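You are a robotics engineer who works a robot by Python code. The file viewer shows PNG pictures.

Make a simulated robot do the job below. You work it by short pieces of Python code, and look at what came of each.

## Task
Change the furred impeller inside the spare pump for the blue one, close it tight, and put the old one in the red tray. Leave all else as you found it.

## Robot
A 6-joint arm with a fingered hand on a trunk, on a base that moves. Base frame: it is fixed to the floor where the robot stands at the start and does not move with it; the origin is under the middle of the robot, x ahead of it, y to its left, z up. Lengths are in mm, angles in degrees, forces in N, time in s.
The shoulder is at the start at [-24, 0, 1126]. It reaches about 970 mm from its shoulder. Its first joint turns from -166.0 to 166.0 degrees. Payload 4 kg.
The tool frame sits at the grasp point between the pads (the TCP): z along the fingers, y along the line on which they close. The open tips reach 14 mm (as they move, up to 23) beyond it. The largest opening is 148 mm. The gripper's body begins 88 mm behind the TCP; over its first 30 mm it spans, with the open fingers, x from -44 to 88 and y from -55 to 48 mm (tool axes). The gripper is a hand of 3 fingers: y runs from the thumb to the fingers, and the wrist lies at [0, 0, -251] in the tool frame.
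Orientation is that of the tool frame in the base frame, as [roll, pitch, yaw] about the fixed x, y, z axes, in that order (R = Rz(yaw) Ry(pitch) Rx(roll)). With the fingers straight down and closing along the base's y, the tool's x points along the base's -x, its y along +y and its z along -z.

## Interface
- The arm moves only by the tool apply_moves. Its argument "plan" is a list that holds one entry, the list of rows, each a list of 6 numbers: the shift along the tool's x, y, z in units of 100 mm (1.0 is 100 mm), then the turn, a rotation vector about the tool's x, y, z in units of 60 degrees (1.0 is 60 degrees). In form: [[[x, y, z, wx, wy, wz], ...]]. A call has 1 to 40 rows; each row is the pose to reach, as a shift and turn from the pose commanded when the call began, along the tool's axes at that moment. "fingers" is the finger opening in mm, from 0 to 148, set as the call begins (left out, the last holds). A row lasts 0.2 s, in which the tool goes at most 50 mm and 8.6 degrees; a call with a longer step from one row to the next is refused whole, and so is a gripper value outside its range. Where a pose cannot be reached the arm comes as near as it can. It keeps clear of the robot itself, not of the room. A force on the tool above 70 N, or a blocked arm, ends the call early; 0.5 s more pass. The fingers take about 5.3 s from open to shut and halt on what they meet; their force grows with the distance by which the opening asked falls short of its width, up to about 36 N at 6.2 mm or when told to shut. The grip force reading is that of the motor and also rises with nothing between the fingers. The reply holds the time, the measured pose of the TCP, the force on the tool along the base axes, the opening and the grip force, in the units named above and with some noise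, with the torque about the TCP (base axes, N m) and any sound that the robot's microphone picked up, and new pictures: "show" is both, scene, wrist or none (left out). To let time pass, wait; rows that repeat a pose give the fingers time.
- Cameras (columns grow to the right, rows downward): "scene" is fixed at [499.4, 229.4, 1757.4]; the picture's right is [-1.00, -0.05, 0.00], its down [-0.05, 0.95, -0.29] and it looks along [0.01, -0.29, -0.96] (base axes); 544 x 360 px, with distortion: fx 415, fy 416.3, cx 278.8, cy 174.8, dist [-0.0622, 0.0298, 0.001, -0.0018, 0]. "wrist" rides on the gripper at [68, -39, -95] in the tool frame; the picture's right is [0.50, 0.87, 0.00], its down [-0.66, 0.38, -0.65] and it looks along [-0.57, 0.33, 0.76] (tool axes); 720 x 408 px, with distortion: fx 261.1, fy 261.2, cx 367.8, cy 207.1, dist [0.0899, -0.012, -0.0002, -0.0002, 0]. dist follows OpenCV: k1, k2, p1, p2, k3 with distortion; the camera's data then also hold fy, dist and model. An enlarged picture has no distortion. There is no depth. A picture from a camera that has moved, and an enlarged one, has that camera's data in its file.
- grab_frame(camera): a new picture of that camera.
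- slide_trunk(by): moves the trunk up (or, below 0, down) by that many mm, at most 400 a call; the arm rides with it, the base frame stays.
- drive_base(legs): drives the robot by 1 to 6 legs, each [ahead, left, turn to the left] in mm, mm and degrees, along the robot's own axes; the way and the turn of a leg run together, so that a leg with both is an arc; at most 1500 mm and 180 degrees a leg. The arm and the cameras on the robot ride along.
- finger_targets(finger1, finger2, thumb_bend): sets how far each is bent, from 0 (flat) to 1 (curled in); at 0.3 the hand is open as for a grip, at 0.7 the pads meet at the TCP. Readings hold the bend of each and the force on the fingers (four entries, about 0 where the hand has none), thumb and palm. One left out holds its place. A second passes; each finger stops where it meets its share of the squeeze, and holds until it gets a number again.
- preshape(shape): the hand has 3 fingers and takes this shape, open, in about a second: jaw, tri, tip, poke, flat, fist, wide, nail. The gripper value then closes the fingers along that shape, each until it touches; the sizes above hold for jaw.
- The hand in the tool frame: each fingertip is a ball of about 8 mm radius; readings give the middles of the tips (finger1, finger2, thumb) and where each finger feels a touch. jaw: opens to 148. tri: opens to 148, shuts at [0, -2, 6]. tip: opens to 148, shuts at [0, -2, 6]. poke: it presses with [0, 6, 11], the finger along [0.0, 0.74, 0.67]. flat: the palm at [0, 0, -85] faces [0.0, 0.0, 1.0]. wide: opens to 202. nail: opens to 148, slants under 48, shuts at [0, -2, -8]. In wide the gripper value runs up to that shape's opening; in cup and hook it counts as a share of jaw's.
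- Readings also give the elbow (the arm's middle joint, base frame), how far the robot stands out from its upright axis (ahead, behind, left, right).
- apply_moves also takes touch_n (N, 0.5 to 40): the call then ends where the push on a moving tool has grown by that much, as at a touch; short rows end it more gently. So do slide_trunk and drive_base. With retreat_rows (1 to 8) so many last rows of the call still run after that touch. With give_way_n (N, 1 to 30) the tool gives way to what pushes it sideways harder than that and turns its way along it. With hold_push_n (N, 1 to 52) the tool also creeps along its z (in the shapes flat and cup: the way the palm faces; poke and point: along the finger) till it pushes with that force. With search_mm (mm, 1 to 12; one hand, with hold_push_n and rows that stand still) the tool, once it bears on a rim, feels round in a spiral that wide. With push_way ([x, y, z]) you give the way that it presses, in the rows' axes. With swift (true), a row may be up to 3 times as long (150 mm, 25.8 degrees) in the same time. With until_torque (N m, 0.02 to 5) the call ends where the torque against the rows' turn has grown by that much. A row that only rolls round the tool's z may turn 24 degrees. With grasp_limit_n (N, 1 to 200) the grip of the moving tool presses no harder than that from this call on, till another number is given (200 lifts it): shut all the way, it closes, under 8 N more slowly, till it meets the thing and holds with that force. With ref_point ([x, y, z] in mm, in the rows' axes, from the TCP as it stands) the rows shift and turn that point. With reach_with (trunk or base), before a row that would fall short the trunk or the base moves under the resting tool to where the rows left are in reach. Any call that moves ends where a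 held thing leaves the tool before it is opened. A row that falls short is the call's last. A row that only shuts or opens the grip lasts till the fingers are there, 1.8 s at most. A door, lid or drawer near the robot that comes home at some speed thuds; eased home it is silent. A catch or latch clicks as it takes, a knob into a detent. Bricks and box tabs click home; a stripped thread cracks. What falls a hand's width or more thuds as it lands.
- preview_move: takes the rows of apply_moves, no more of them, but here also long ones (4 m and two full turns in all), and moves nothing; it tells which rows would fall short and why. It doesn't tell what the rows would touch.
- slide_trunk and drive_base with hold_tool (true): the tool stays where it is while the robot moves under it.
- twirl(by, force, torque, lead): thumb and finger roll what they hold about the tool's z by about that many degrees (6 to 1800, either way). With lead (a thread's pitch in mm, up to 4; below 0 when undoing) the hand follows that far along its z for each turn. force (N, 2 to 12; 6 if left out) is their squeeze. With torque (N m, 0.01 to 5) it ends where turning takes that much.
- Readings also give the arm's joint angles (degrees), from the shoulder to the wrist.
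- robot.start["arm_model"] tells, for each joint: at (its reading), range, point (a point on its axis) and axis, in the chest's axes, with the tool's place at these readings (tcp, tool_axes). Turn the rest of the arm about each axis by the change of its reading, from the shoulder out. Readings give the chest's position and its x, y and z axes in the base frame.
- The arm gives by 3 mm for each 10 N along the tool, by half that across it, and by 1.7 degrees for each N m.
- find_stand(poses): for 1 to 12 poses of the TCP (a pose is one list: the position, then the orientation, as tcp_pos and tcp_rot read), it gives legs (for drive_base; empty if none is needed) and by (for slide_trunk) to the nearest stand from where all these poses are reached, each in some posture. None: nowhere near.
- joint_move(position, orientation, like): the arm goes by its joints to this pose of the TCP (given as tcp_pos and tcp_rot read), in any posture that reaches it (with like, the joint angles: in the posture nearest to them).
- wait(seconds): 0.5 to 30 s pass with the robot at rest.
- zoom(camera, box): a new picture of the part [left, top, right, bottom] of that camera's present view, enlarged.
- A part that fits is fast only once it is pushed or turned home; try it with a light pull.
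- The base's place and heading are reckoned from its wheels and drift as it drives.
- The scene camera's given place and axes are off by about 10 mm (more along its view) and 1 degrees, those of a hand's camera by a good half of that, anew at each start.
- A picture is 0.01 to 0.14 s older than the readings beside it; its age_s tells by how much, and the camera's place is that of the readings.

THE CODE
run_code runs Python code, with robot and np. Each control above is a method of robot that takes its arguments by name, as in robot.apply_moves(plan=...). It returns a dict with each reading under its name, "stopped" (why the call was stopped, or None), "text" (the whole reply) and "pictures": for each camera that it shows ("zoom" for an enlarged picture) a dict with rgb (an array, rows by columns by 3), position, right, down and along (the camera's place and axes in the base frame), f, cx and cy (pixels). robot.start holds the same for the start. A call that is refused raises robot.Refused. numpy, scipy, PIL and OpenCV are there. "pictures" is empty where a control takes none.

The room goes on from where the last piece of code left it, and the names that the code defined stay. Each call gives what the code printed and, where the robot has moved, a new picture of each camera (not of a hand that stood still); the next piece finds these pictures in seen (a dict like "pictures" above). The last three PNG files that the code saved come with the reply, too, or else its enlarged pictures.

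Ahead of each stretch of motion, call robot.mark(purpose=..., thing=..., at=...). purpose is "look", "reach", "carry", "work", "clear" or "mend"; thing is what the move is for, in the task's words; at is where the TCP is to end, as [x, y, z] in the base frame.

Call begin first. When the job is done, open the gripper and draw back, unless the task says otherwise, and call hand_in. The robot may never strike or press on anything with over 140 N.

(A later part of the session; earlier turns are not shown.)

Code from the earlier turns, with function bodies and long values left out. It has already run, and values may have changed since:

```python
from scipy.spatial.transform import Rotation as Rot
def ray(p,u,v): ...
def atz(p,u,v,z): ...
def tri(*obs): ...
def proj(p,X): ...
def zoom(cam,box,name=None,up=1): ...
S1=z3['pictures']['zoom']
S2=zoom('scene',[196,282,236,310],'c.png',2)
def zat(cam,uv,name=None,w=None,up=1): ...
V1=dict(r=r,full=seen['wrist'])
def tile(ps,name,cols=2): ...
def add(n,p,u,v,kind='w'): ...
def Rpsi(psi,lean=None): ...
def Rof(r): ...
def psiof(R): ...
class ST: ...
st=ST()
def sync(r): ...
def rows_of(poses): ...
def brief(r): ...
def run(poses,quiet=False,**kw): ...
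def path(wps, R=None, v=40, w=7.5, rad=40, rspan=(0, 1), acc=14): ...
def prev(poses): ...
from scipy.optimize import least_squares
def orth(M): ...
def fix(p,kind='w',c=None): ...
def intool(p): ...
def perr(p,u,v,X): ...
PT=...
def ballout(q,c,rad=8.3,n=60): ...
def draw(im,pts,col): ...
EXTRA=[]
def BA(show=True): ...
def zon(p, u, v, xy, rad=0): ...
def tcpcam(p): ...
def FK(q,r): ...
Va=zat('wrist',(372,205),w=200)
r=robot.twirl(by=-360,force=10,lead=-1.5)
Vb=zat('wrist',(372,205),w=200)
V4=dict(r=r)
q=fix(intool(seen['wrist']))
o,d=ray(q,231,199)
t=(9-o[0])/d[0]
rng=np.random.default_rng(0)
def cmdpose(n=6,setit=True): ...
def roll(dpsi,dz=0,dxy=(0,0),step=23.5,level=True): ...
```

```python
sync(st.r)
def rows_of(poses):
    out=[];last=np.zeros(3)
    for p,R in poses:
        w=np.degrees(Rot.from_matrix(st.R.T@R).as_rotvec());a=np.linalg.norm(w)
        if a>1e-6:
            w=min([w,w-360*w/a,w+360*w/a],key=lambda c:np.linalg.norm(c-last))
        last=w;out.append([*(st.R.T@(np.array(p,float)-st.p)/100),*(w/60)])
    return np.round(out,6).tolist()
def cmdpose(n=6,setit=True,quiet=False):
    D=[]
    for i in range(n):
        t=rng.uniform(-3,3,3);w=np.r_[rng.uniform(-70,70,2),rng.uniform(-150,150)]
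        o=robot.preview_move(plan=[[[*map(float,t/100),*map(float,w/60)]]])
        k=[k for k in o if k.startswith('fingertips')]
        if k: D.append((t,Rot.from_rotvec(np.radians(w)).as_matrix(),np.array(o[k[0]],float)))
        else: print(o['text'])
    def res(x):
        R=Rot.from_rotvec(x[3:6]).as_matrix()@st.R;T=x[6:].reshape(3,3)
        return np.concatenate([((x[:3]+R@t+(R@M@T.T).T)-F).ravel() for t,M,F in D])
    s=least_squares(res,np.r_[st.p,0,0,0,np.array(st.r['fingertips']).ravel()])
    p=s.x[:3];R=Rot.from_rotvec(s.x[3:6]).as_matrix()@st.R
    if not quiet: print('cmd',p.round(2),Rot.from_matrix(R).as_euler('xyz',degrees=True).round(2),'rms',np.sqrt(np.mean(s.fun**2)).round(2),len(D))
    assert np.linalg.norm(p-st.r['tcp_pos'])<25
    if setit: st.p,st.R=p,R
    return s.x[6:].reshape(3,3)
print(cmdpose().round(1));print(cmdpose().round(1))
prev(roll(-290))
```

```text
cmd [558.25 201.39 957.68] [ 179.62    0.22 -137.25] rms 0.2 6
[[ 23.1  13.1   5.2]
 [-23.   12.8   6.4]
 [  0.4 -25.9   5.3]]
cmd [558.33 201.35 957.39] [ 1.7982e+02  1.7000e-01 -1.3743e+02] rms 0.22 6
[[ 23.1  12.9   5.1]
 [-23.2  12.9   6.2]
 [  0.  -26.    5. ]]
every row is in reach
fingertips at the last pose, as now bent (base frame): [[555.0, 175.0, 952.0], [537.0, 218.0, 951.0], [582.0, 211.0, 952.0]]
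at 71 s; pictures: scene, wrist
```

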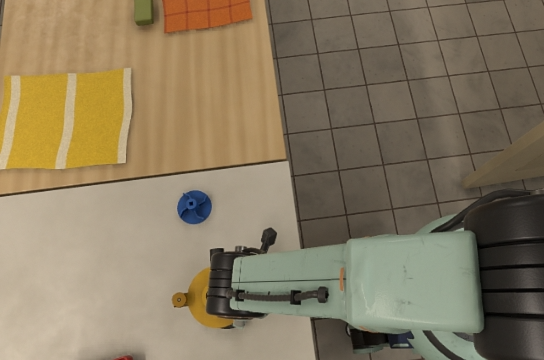

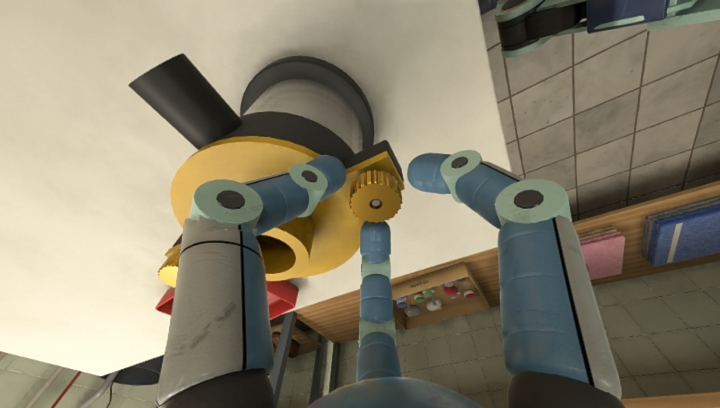

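```python
def still(n=1): return [(st.p.copy(),st.R.copy())]*n
r=run(roll(-291),until_torque=0.4)
assert not r['stopped']
r=run(still(),fingers=0,grasp_limit_n=12)
Va=zat('wrist',(376,190),w=120)
ps=roll(320,dz=0.9)
r=run(ps,until_torque=0.6)
Vb=zat('wrist',(376,190),w=120)
tile([Va,Vb],'a.png')
```

```text
time_s: 74.2 | tcp_pos: [558.1, 202.2, 956.6] | tcp_rot: [-179.7, 0.6, -68.7] | ft_force: [0.0, 1.7, 2.1] | torque: [0.05, -0.07, 0.01] | gripper_width: 37.8 | grasp_force: 0.1 | bend: [0.6, 0.6, 0.6] | finger forces: [0.0, 0.0, 0.1, 0.1, 2.5, 0.0] | fingertips: [[23.0, 15.0, 6.2], [-23.0, 13.7, 5.8], [0.1, -26.8, 5.9]] | joint angles: [7.3, 11.1, 0.0, 126.4, 2.8, 35.0, 158.1] | psi 111.3
   >> touch: [-, -, [3.2, -28.8, 14.5]]
   >> joints allow a turn about the tool's z of: [10.0, -330.0]
time_s: 75.7 | tcp_pos: [558.4, 201.9, 956.2] | tcp_rot: [-179.8, 0.5, -68.4] | ft_force: [-0.6, -0.4, -0.1] | torque: [0.0, -0.06, 0.03] | gripper_width: 22.2 | grasp_force: 11.5 | bend: [0.65, 0.65, 0.64] | finger forces: [10.5, 10.2, 0.0, 0.0, 12.6, 0.0] | fingertips: [[15.5, 10.0, 5.9], [-15.8, 9.9, 4.7], [0.1, -18.7, 4.7]] | joint angles: [7.3, 11.2, 0.0, 126.3, 2.7, 35.0, 158.0] | psi 111.6
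   >> mean force: [0.41, 0.33, 2.15]
   >> touch: [[12.1, 6.1, 6.2], [-12.3, 6.0, 5.5], [0.3, -14.0, 5.8]]
   >> joints allow a turn about the tool's z of: [10.0, -330.0]
time_s: 79.1 | tcp_pos: [558.3, 202.3, 957.1] | tcp_rot: [179.7, 0.3, -108.4] | ft_force: [-2.8, -0.8, -0.6] | torque: [-0.02, 0.02, -0.04] | gripper_width: 22.0 | grasp_force: 12.3 | bend: [0.65, 0.65, 0.64] | finger forces: [11.7, 8.9, 0.0, 0.0, 11.4, 0.0] | fingertips: [[15.8, 8.7, 5.1], [-15.1, 10.1, 5.1], [0.3, -18.0, 6.0]] | joint angles: [7.0, 11.3, 0.0, 125.9, 2.2, 35.6, -161.3] | psi 71.6
   >> touch: [[11.8, 4.7, 4.2], [-11.7, 6.8, 5.0], [0.3, -12.5, 6.1]]
   >> joints allow a turn about the tool's z of: [330.0, -10.0]
tile 720 420 [(411, 720, 3), (411, 720, 3)]
at 79 s; pictures: scene, wrist, a.png
```

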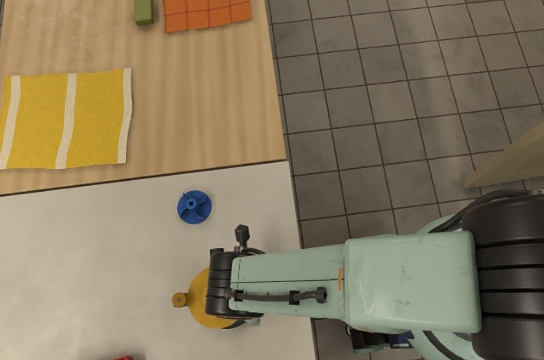

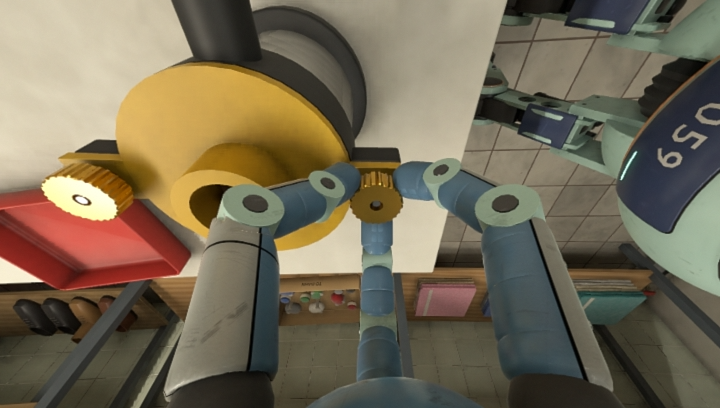

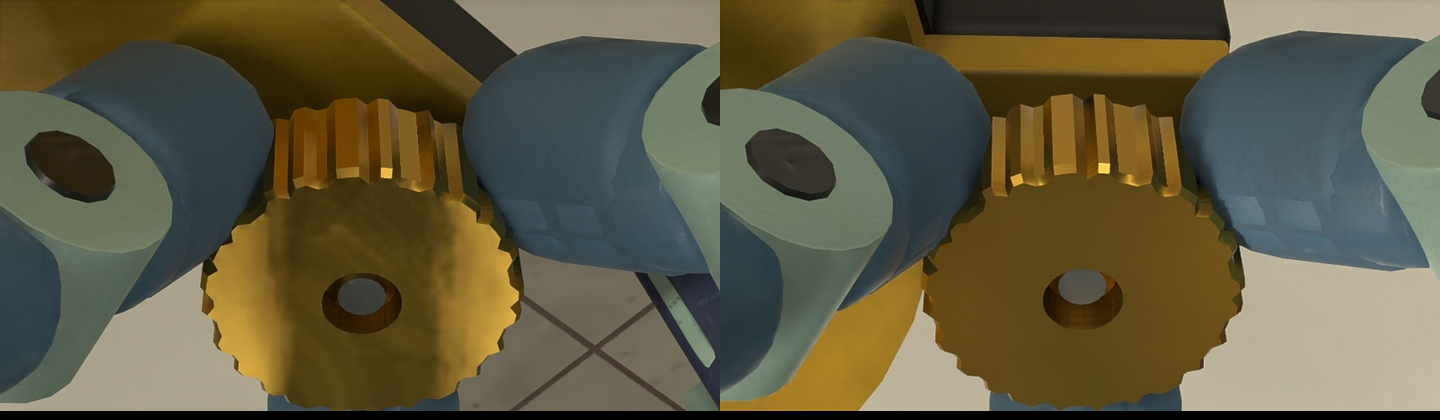

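```python
def undo_stroke(drop,extra=1.1,ang=320):
    r=run(still()+roll(-ang,dz=-drop),fingers=36,until_torque=0.4,quiet=True)
    if r['stopped']: brief(r);return None
    f0=r['ft_force'];t0=r['finger forces']
    r=run(still(),fingers=0,quiet=True)
    ps=roll(ang,dz=ang/360+extra)
    r=run(ps+[ps[-1]]*2,until_torque=0.6,quiet=True)
    print(r['time_s'],r['tcp_pos'],'open',f0,t0,'mean',r.get('mean force'),r['torque'],r['gripper_width'],r['joint angles'][-1],r['stopped'],r.get('sound'))
    if r['stopped']: brief(r);return None
    return r
ims=[]
for i in range(2):
    r=undo_stroke(-1.5 if i==0 else 1.1)
    ims.append(zat('wrist',(376,190),w=120))
    if r is None or r['mean force'][2]>-1.5: break
tile(ims,'a.png')
```

```text
88.6 [557.7, 202.0, 961.0] open [-0.6, -0.2, 0.1] [0.0, 0.1, 0.1, 0.0, 0.0, 0.0] mean [-0.12, 1.18, -0.55] [0.01, 0.0, 0.01] 21.5 -161.7 None None
tile 720 420 [(411, 720, 3)]
at 89 s; pictures: scene, wrist, a.png
```

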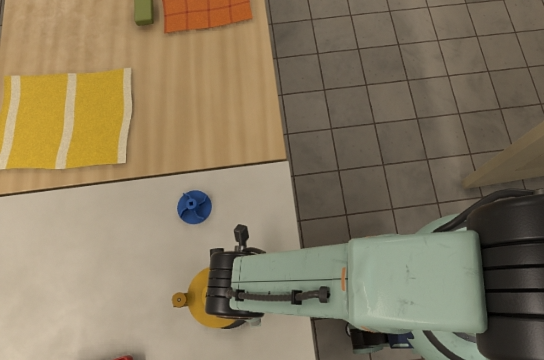

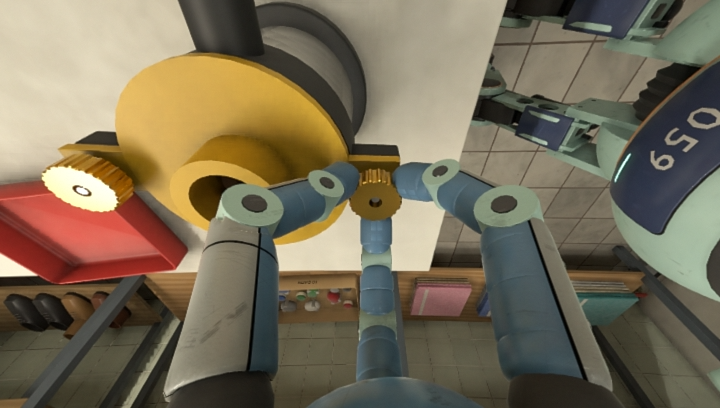

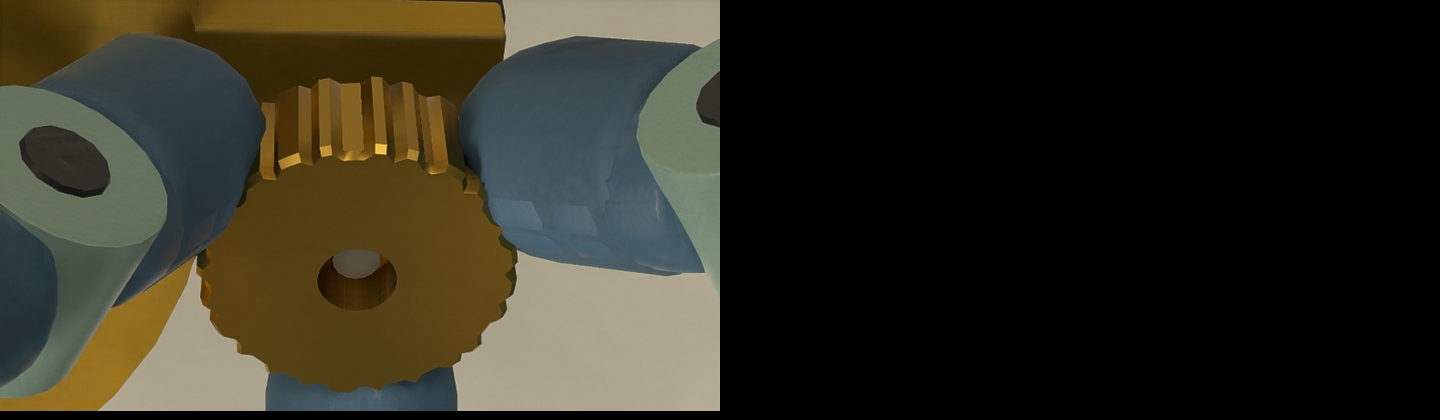

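```python
def undo_stroke(drop,extra=1.1,ang=320):
    r=run(still()+roll(-ang,dz=-drop),fingers=36,until_torque=0.4,quiet=True)
    if r['stopped']: brief(r);return None
    f0=r['ft_force'];t0=r['finger forces']
    r=run(still(),fingers=0,quiet=True)
    ims.append(zat('wrist',(376,190),w=120))
    ps=roll(ang,dz=ang/360+extra)
    r=run(ps,until_torque=0.6,quiet=True)
    ims.append(zat('wrist',(376,190),w=120))
    print(r['time_s'],r['tcp_pos'],round(st.p[2],1),'open',f0,t0,'end',r.get('ft_force'),r['torque'],r['gripper_width'],r['joint angles'][-1],r['stopped'],[l for l in r['text'].split('\n') if 'sound' in l or 'heard' in l])
    if r['stopped']: brief(r);return None
    return r
ims=[]
for i in range(3):
    r=undo_stroke(1.6 if i==0 else 1.1)
    if r is None: break
tile(ims,'a.png')
```

```text
99.0 [558.6, 202.2, 961.3] 962.2 open [0.1, -0.9, 0.2] [0.1, 0.0, 0.0, 0.0, 0.1, 0.1] end [-0.5, -0.6, -2.4] [-0.01, 0.01, -0.04] 21.4 -161.6 None []
108.0 [559.3, 200.7, 963.5] 963.1 open [-0.3, 0.6, -0.6] [0.1, 0.0, 0.1, 0.0, 0.0, 0.1] end [0.2, 0.8, -0.7] [-0.04, -0.02, 0.03] 22.1 -161.6 None []
116.9 [558.3, 202.0, 965.2] 963.9 open [0.6, 0.7, -0.1] [0.0, 0.0, 0.0, 0.0, 0.1, 0.0] end [2.6, 0.3, -1.1] [0.02, -0.04, 0.02] 23.4 -161.4 None []
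tile 720 420 [(411, 720, 3), (411, 720, 3), (411, 720, 3), (411, 720, 3), (411, 720, 3), (411, 720, 3)]
at 117 s; pictures: scene, wrist, a.png
```

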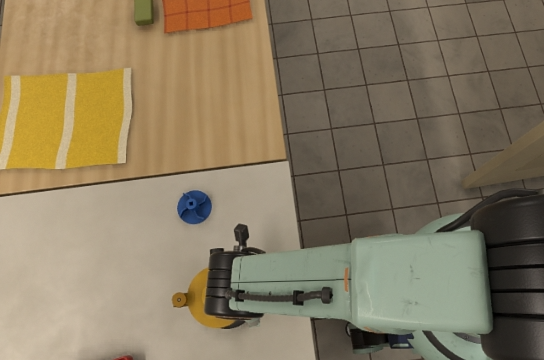

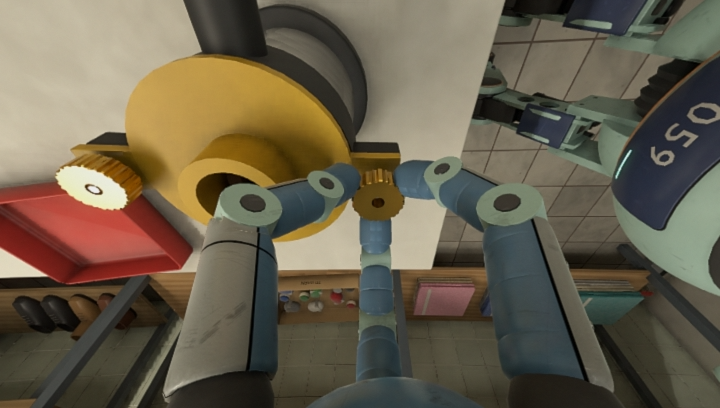

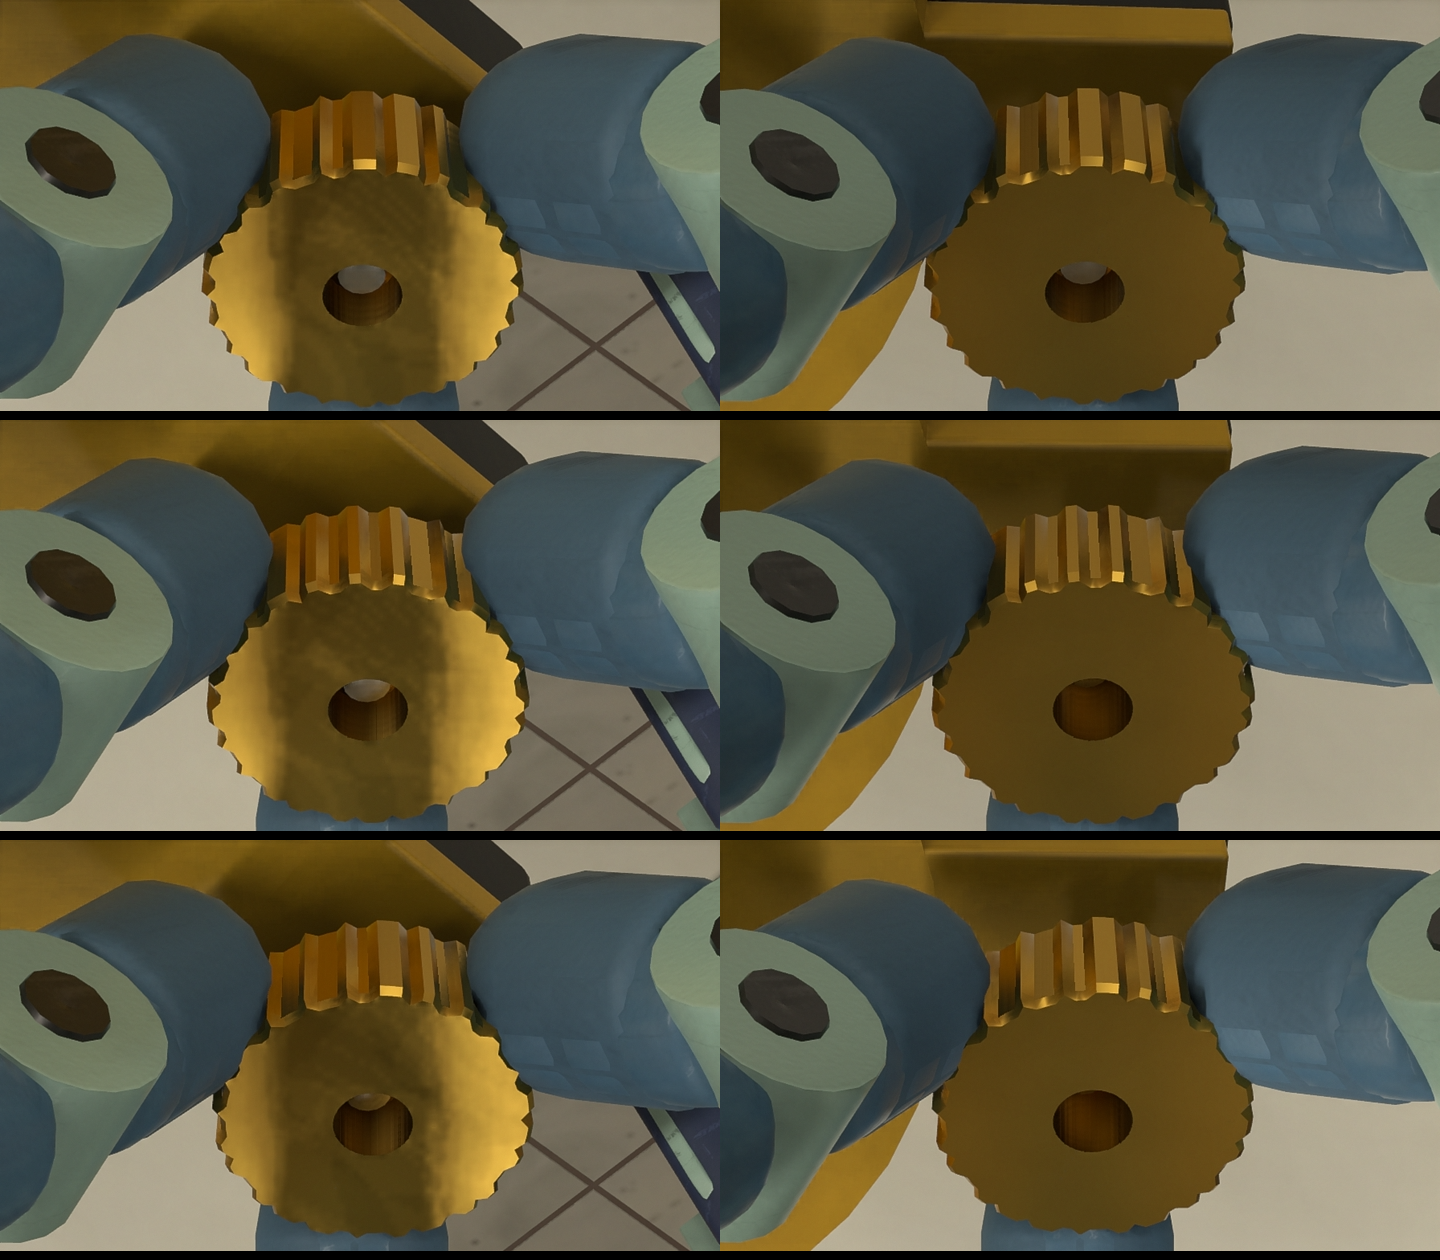

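```python
cmdpose()
NEAR=st.p.copy()
robot.mark(purpose='carry',thing='near cover nut of the spare pump',at=[548,45,828])
r=run(path([st.p+[0,0,18]],v=5),touch_n=6)
V5=dict(r=r)
V5['near']=zat('wrist',(376,170),'a.png',w=200,up=2)
```

```text
cmd [558.28 201.35 964.07] [-179.74    0.25 -108.9 ] rms 0.27 6
time_s: 118.6 | tcp_pos: [557.6, 201.2, 981.9] | tcp_rot: [179.8, 0.3, -108.1] | ft_force: [0.0, -1.2, -0.2] | torque: [0.01, 0.0, 0.0] | gripper_width: 23.4 | grasp_force: 11.2 | bend: [0.64, 0.65, 0.64] | finger forces: [11.1, 9.3, 0.0, 0.0, 8.4, 0.0] | fingertips: [[17.1, 8.7, 5.6], [-15.3, 9.3, 4.9], [0.1, -18.0, 4.7]] | joint angles: [7.2, 8.1, 0.0, 125.1, 2.1, 39.4, -161.4] | psi 71.9
   >> touch: [[10.8, 6.8, 5.8], [-9.9, 6.4, 4.6], [2.0, -13.2, 5.2]]
   >> joints allow a turn about the tool's z of: [330.0, -10.0]
at 119 s; pictures: scene, wrist, a.png
```

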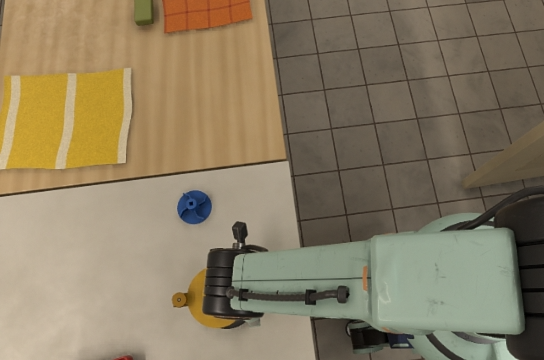

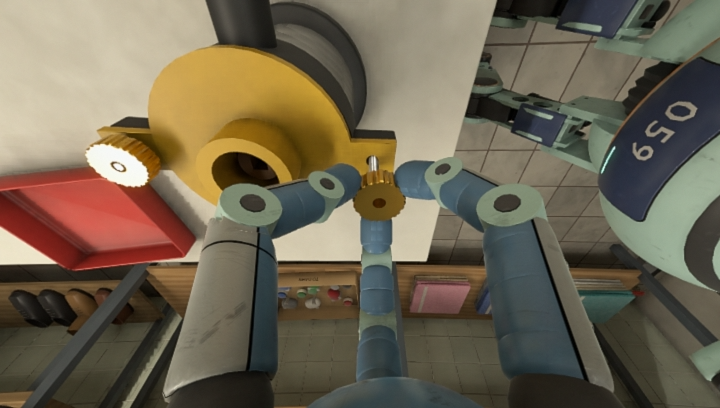

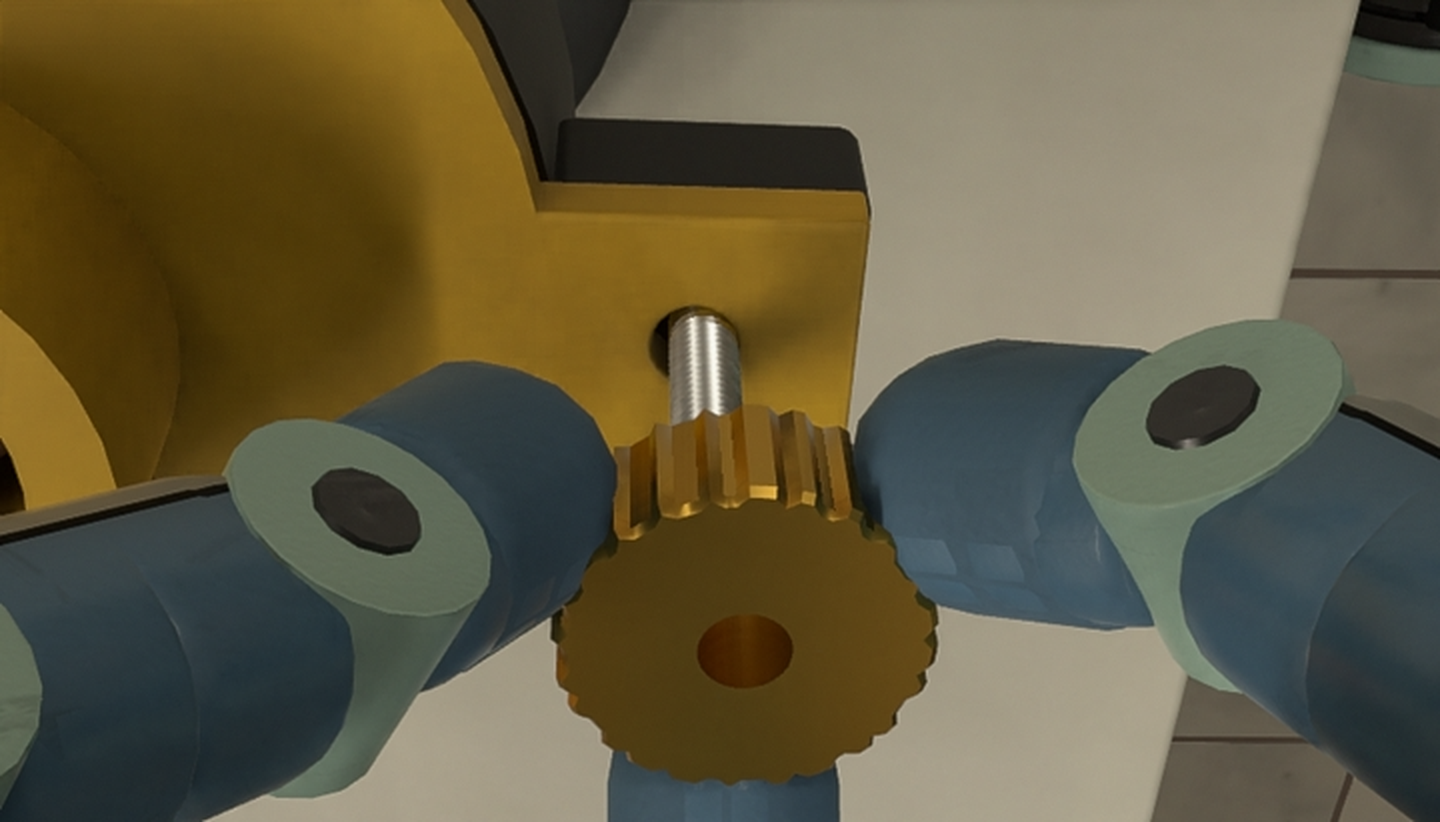

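```python
V5['far']=zat('wrist',(120,165),w=100)
V5['tube']=zat('wrist',(245,165),w=200)
ps=path([[556,190,1003],[548,45,1000],[548,45,850]],Rpsi(-60),rad=[20,90])
print(len(ps));prev(ps)
r=run(ps)
V6=dict(r=r,full=robot.grab_frame(camera='wrist')['pictures']['wrist'])
uv=proj(fix(V6['full']),PT['blue']);print(uv)
V6['blue']=zat('wrist',uv,w=160)
V6['nut']=zat('wrist',(376,170),w=200)
tile([V5['far'],V5['tube'],V6['blue'],V6['nut']],'a.png')
```

```text
20
every row is in reach
fingertips at the last pose, as now bent (base frame): [[548.0, 65.0, 843.0], [564.0, 37.0, 844.0], [533.0, 36.0, 844.0]]
time_s: 123.0 | tcp_pos: [549.7, 44.0, 849.5] | tcp_rot: [-179.8, -0.4, 120.6] | ft_force: [-0.3, -1.0, -1.0] | torque: [0.01, 0.01, 0.01] | gripper_width: 23.0 | grasp_force: 11.6 | bend: [0.64, 0.65, 0.64] | finger forces: [11.6, 10.1, 0.0, 0.1, 8.3, 0.0] | fingertips: [[15.5, 9.1, 6.4], [-15.3, 9.3, 4.9], [0.1, -18.0, 4.7]] | joint angles: [29.6, 28.5, 0.0, 124.4, 10.5, 21.3, -60.8] | psi -59.4
   >> touch: [[12.4, 7.5, 6.3], [-10.3, 7.2, 4.4], [1.2, -13.2, 5.7]]
   >> joints allow a turn about the tool's z of: [230.0, -110.0]
[438.67435915 344.91989473]
tile 720 420 [(411, 720, 3), (411, 720, 3), (411, 720, 3), (411, 720, 3)]
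at 123 s; pictures: scene, wrist, a.png
```

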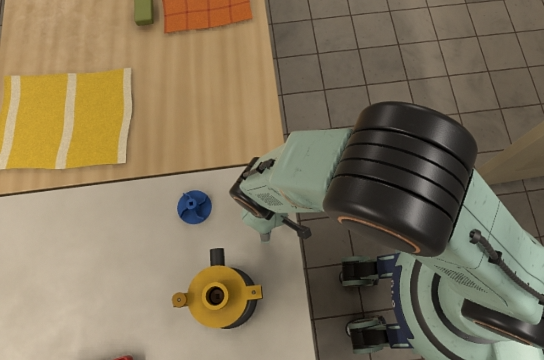

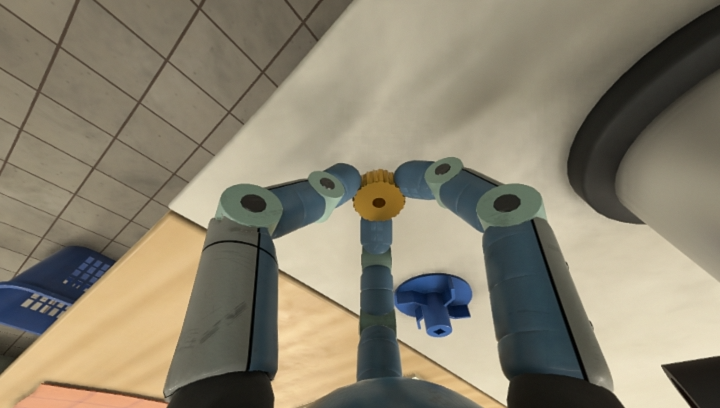

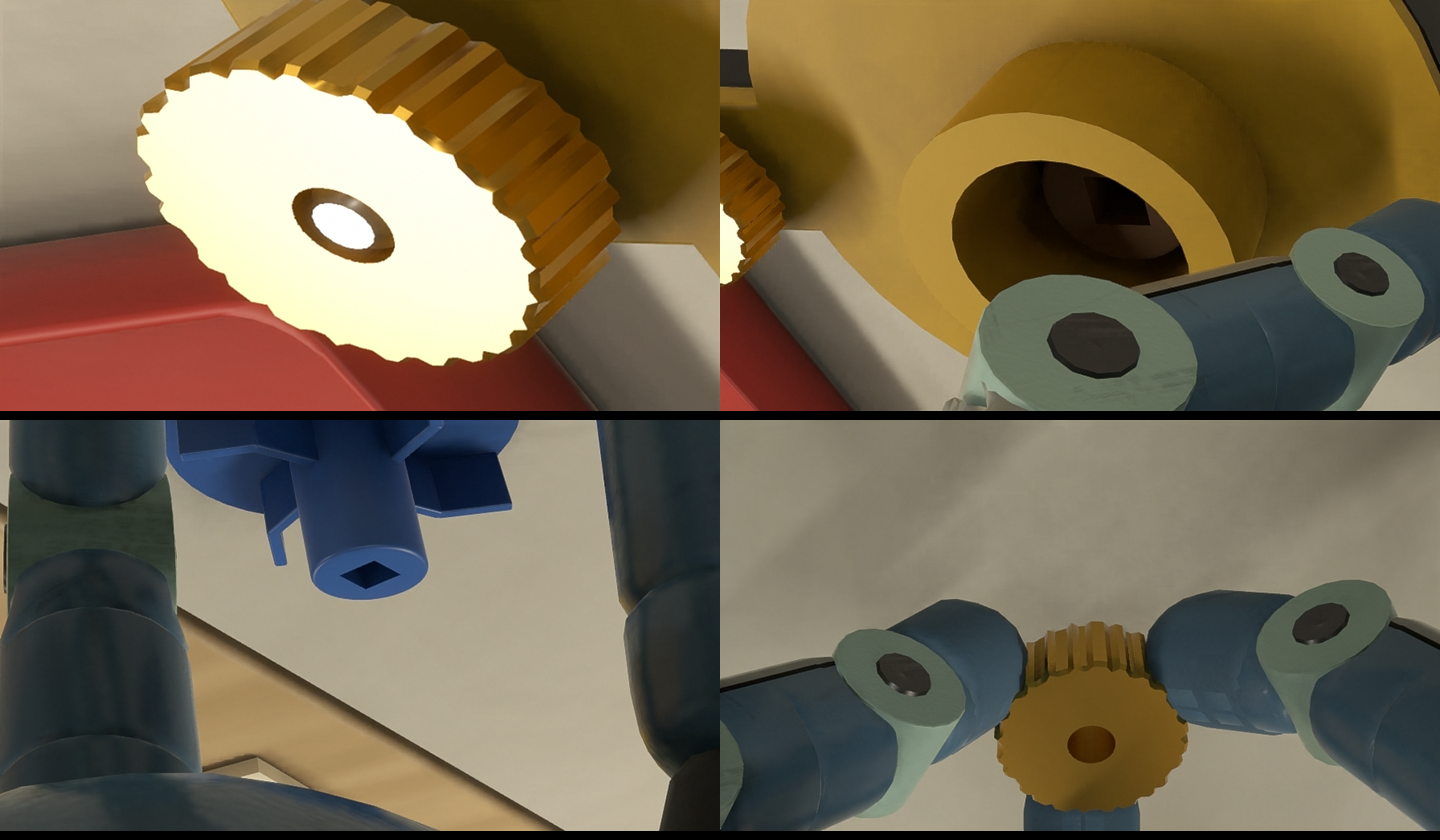

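```python
add('far',V5['far'],343.5,225.5);add('blue',V6['blue'],369.8,574.5-420)
add('near',V4['near'],718/2,566/2)
EXTRA[:]=[('near',0,558.3,.5),('near',1,201.4,.5)]
BA()
V6['blue2']=zat('wrist',(435,303),'a.png',w=130,up=2)
```

```text
near w [-0.08 -0.56]
far w [0.09 0.6 ]
blue w [-0.09  0.42]
tube w [-0.17 -1.17]
near s [-0.07 -0.55]
far s [-0.66  0.28]
blue s [ 0.31 -0.07]
tube s [0.33 0.32]
near w [0.44 0.19]
far w [-0.79  0.19]
tube w [0.65 0.98]
near w [-1.03 -0.78]
far w [ 0.77 -0.05]
blue w [-0.07 -0.12]
near w [-0.27  1.39]
tip [ 0.4  -1.56]
tip [-1.08  0.44]
tip [ 0.39 -0.33]
tip [ 0.93 -0.39]
tip [-0.06 -0.05]
tip [ 0.4 -0.7]
tip [0.73 0.13]
tip [-0.01  0.9 ]
tip [-0.29 -0.32]
cam [-4.8   0.73 -7.94  0.91  0.16  0.47] [0.49 0.52 0.71 0.16 0.15 0.22]
scene [ 2.58 -0.73 32.08  0.4  -1.18 -0.28]
near [558.2 201.1 958. ] [0.3 0.4 0.7]
far [690.3 221.2 958. ] [0.8 0.7 0.7]
tube [624.2 210.9 967.4] [0.5 0.5 1.2]
blue [720.9  17.  835.1] [1.6 0.8 1.2]
at 123 s; pictures: a.png
```

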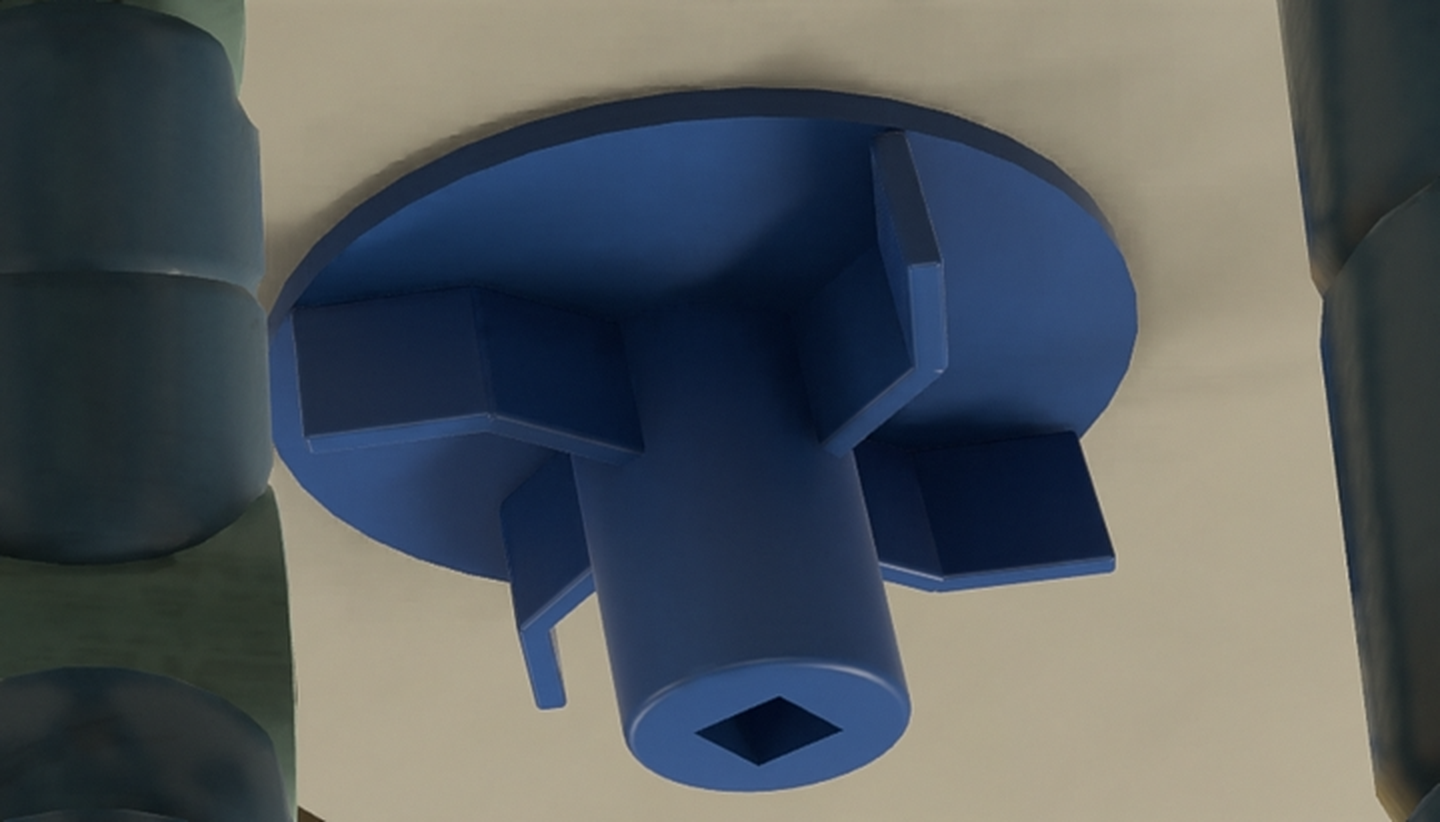

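```python
qa=fix(V6['blue2']);qb=fix(V1['blue']);B=PT['blue']
def circfit(obs,x0,fixxy=None):
    def res(x):
        c=x[:2] if fixxy is None else np.array(fixxy)
        return [np.linalg.norm(atz(p,u,v,x[2])[:2]-c)-x[3] for p,u,v in obs]+([] if fixxy is None else list(x[:2]-np.array(fixxy)))
    s=least_squares(res,x0);return s.x.round(1),np.abs(s.fun).max().round(2)
print('disc top',circfit([(qa,750/2,117/2),(qa,450/2,186/2),(qa,1135/2,320/2),(qa,400/2,547/2),(qa,272/2,430/2),(qb,197,600-420),(qb,260,741-420),(qb,480,762-420),(qb,537,660-420)],[*B[:2],800,39]))
print('disc bottom',zon(qa,745/2,88/2,B[:2],40), 'top',zon(qa,750/2,117/2,B[:2],40))
print('hub dia',np.linalg.norm(atz(qa,626/2,735/2,B[2])-atz(qa,911/2,712/2,B[2])))
print('vane top',zon(qa,835/2,452/2,B[:2],12),zon(qa,630/2,458/2,B[:2],12))
def square(q,cs,z):
    P=np.array([atz(q,u,v,z) for u,v in cs]);c=P.mean(0);d=(P-c)[:,0]+1j*(P-c)[:,1]
    a=np.degrees(np.angle(-np.mean((d/abs(d))**4)))/4
    return c.round(1),'side',(abs(d).mean()*2**.5).round(2),'ang',a.round(1)
print(square(qa,[(696/2,733/2),(779/2,696/2),(841/2,731/2),(759/2,766/2)],B[2]))
print(square(qb,[(326,662-420),(365,674-420),(357,712-420),(318,699-420)],B[2]))
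print(square(fix(S1,'s'),[(232,144),(257,138),(262,163),(237,169)],B[2]))
print('old',square(fix(S2,'s'),[(508/2,306/2),(630/2,294/2),(637/2,421/2),(513/2,433/2)],940))
```

```text
disc top (array([722.1,  17.3, 801.8,  39.4]), np.float64(0.86))
disc bottom [685.46612475  35.60866249 800.23659424] top [685.38059074  35.44444037 803.13422866]
hub dia 23.255807873463674
vane top [717.92513824  28.67443703 814.82802386] [709.59110395  13.03445573 815.00544454]
(array([720.9,  17. , 835.1]), 'side', np.float64(8.55), 'ang', np.float64(16.8))
(array([721.4,  17.3, 835.1]), 'side', np.float64(8.94), 'ang', np.float64(18.9))
(array([720.6,  16.9, 835.1]), 'side', np.float64(8.84), 'ang', np.float64(17.6))
old (array([625.5, 211.2, 940. ]), 'side', np.float64(8.89), 'ang', np.float64(8.8))
at 123 s; pictures: none, as the robot has not moved
```

```python
robot.mark(purpose='carry',thing='near cover nut of the spare pump',at=[548,45,815])
def down(zs,xy=None):
    xy=st.p[:2] if xy is None else xy
    return [(np.array([xy[0],xy[1],z],float),st.R) for z in zs]
r=run(down([840,830,822]+list(np.arange(820,808,-1.5))),touch_n=3)
V7=zat('wrist',(376,170),'a.png',w=200,up=2)
```

```text
time_s: 125.8 | tcp_pos: [547.8, 45.1, 814.3] | tcp_rot: [-179.8, -0.5, 120.6] | ft_force: [1.5, -0.4, 1.4] | torque: [0.01, -0.01, 0.02] | gripper_width: 23.8 | grasp_force: 12.1 | bend: [0.64, 0.65, 0.64] | finger forces: [12.4, 10.7, 0.0, 0.0, 8.9, 0.0] | fingertips: [[16.0, 10.1, 4.7], [-15.3, 9.3, 4.9], [0.1, -18.0, 4.7]] | joint angles: [29.2, 33.6, 0.0, 123.9, 13.3, 16.7, -63.4] | psi -59.4
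   >> touch: [[11.7, 6.5, 5.2], [-9.8, 6.9, 5.1], [1.9, -12.5, 4.3]]
   >> joints allow a turn about the tool's z of: [230.0, -110.0]
   >> stopped in row 9: the force on the tool changed by as much as was asked; the commanded pose now lies on the row's line, as far along as the tool got
at 126 s; pictures: scene, wrist, a.png
```

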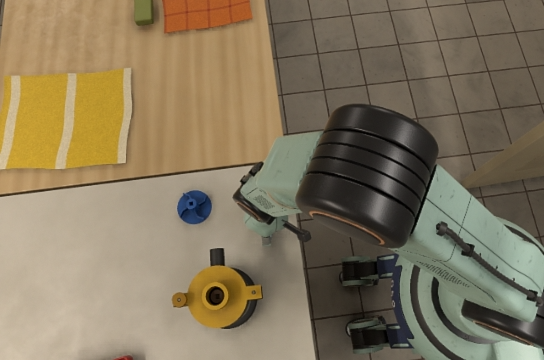

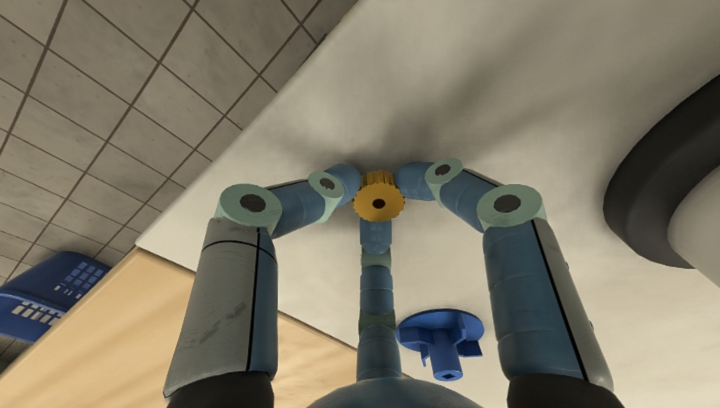

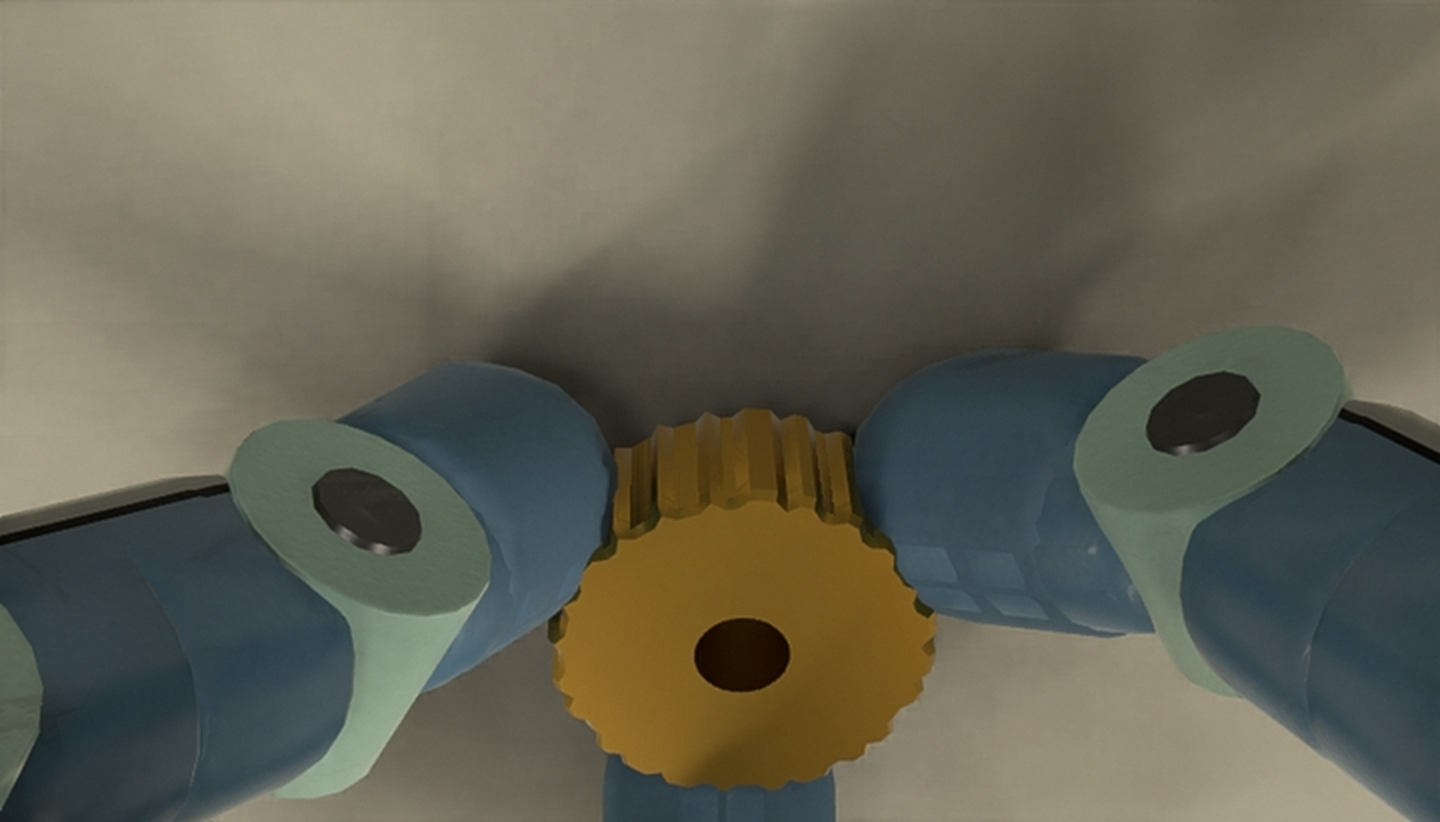

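```python
def path(wps,R=None,v=40,w=8.2,rad=40,rspan=(0,1),way=None):
    P=[st.p]+[np.array(q,float) for q in wps]; R=st.R if R is None else R
    pts=[P[0]]
    for i in range(1,len(P)-1):
        a,b=P[i-1]-P[i],P[i+1]-P[i];la,lb=np.linalg.norm(a),np.linalg.norm(b)
        rr=rad[i-1] if hasattr(rad,'__len__') else rad
        A=P[i]+a/la*min(rr,la*(1 if i==1 else .5));B=P[i]+b/lb*min(rr,lb*(1 if i==len(P)-2 else .5))
        for t in np.linspace(0,1,15): pts.append((1-t)**2*A+2*t*(1-t)*P[i]+t*t*B)
    pts.append(P[-1]);pts=np.array(pts)
    s=np.r_[0,np.cumsum(np.linalg.norm(np.diff(pts,axis=0),axis=1)+1e-9)];L=s[-1]
    dp=(psiof(R)-psiof(st.R)+180)%360-180
    if way is not None and dp*way<0: dp+=360*np.sign(way)
    Rz=lambda a:Rot.from_euler('z',a,degrees=True).as_matrix()
    T0=Rot.from_matrix(st.R@Rpsi(psiof(st.R)).T).as_rotvec();T1=Rot.from_matrix(R@Rpsi(psiof(R)).T).as_rotvec()
    ang=np.hypot(dp,np.degrees(np.linalg.norm(T1-T0)))
    for n in range(1,41):
        k=np.arange(n); ramp=max(1,min(3,(n+1)//2)); vel=np.minimum(np.minimum(k+1,n-k),ramp).astype(float)
        u=np.cumsum(vel)/vel.sum(); ur=np.clip((u-rspan[0])/(rspan[1]-rspan[0]),0,1)
        if np.diff(np.r_[0,u]).max()*L<=v and np.diff(np.r_[0,ur]).max()*ang<=w: break
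    return [(np.array([np.interp(a*L,s,pts[:,j]) for j in range(3)]),Rot.from_rotvec(T0+(T1-T0)*b).as_matrix()@Rpsi(psiof(st.R)+dp*b)) for a,b in zip(u,ur)]
cmdpose(8);NUT1=st.p.copy()
robot.mark(purpose='clear',thing='near cover nut of the spare pump',at=[548,45,850])
r=run(still(),fingers=42,quiet=True)
V7b=zat('wrist',(376,170),w=200)
robot.mark(purpose='reach',thing='far cover nut of the spare pump',at=[690,221,959])
ps=path([[548,45,1015],[690.3,221.2,1030],[690.3,221.2,985]],Rpsi(-248),rad=[110,40],way=-1,rspan=(0.03,1))
print(len(ps));prev(ps)
r=run(ps)
V8=dict(r=r);V8['far']=zat('wrist',(376,170),w=200)
print(proj(fix(V8['far']),PT['far']))
tile([V7b,V8['far']],'a.png')
```

```text
cmd [548.39  45.63 814.71] [-179.92   -0.33  120.87] rms 0.23 8
26
every row is in reach
fingertips at the last pose, as now bent (base frame): [[688.0, 192.0, 979.0], [669.0, 238.0, 979.0], [719.0, 231.0, 979.0]]
time_s: 132.7 | tcp_pos: [691.6, 221.0, 984.1] | tcp_rot: [179.7, -0.1, -68.3] | ft_force: [0.1, 0.3, -0.2] | torque: [0.0, -0.01, -0.01] | gripper_width: 40.7 | grasp_force: 0.0 | bend: [0.58, 0.59, 0.59] | finger forces: [0.1, 0.0, 0.1, 0.0, 0.1, 0.0] | fingertips: [[25.2, 15.2, 5.3], [-24.7, 15.2, 6.1], [-0.2, -29.8, 5.9]] | joint angles: [5.3, 24.1, 0.0, 97.6, 0.7, 51.0, 161.7] | psi 111.7
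   >> joints allow a turn about the tool's z of: [10.0, -330.0]
[357.00247364 226.53044436]
tile 720 420 [(411, 720, 3), (411, 720, 3)]
at 133 s; pictures: scene, wrist, a.png
```

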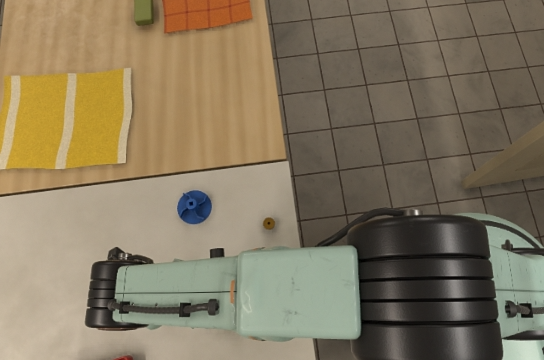

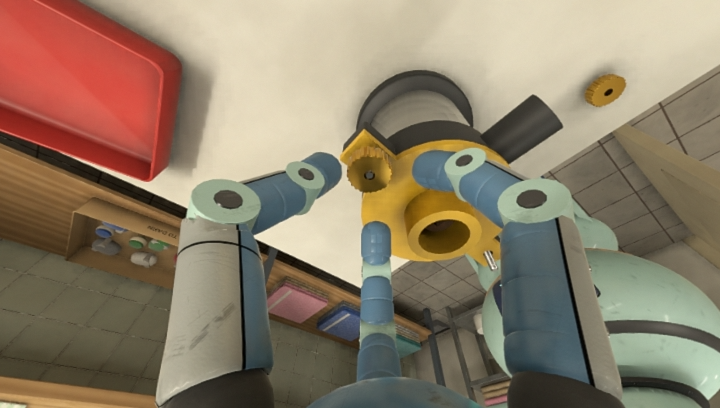

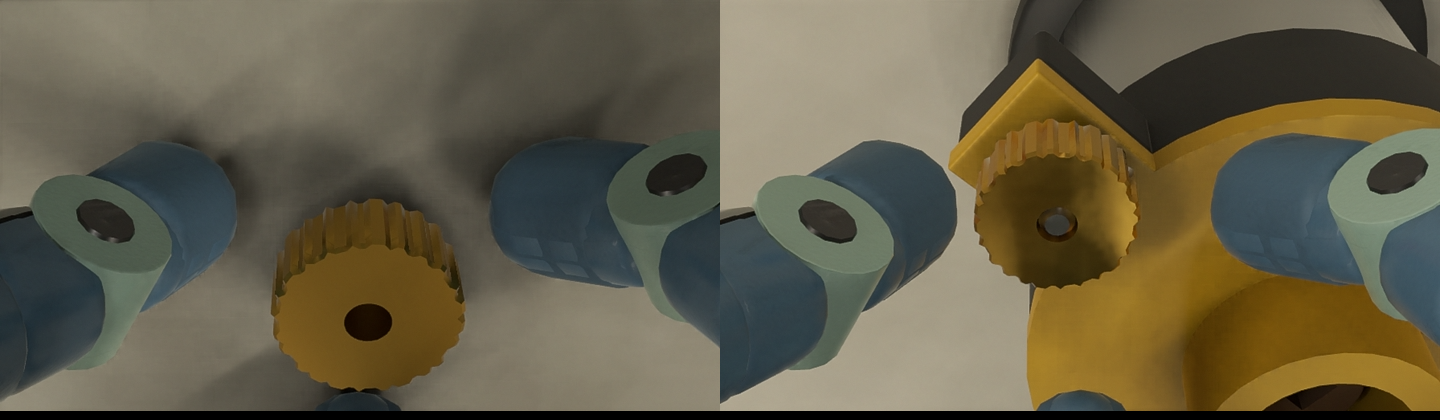

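```python
V8['far2']=zat('wrist',(369,170),w=120);V8['tube']=zat('wrist',(455,235),w=160);V8['nut1']=zat('wrist',(606,91),w=100)
V8['s']=zat('scene',(269,224),w=60)
tile([V8[k] for k in('far2','tube','nut1','s')],'a.png')
print(tcpcam(V8['far'])[0]);cmdpose(8,setit=False)
print(atz(fix(V8['far']),337,224,958))
```

```text
tile 720 420 [(411, 720, 3), (411, 720, 3), (411, 720, 3), (358, 544, 3)]
[691.06976732 220.62732113 984.6777195 ]
cmd [691.97 220.31 984.65] [179.7   -0.   -68.49] rms 0.27 8
[692.64081698 223.36535183 958.        ]
at 133 s; pictures: scene, wrist, a.png
```

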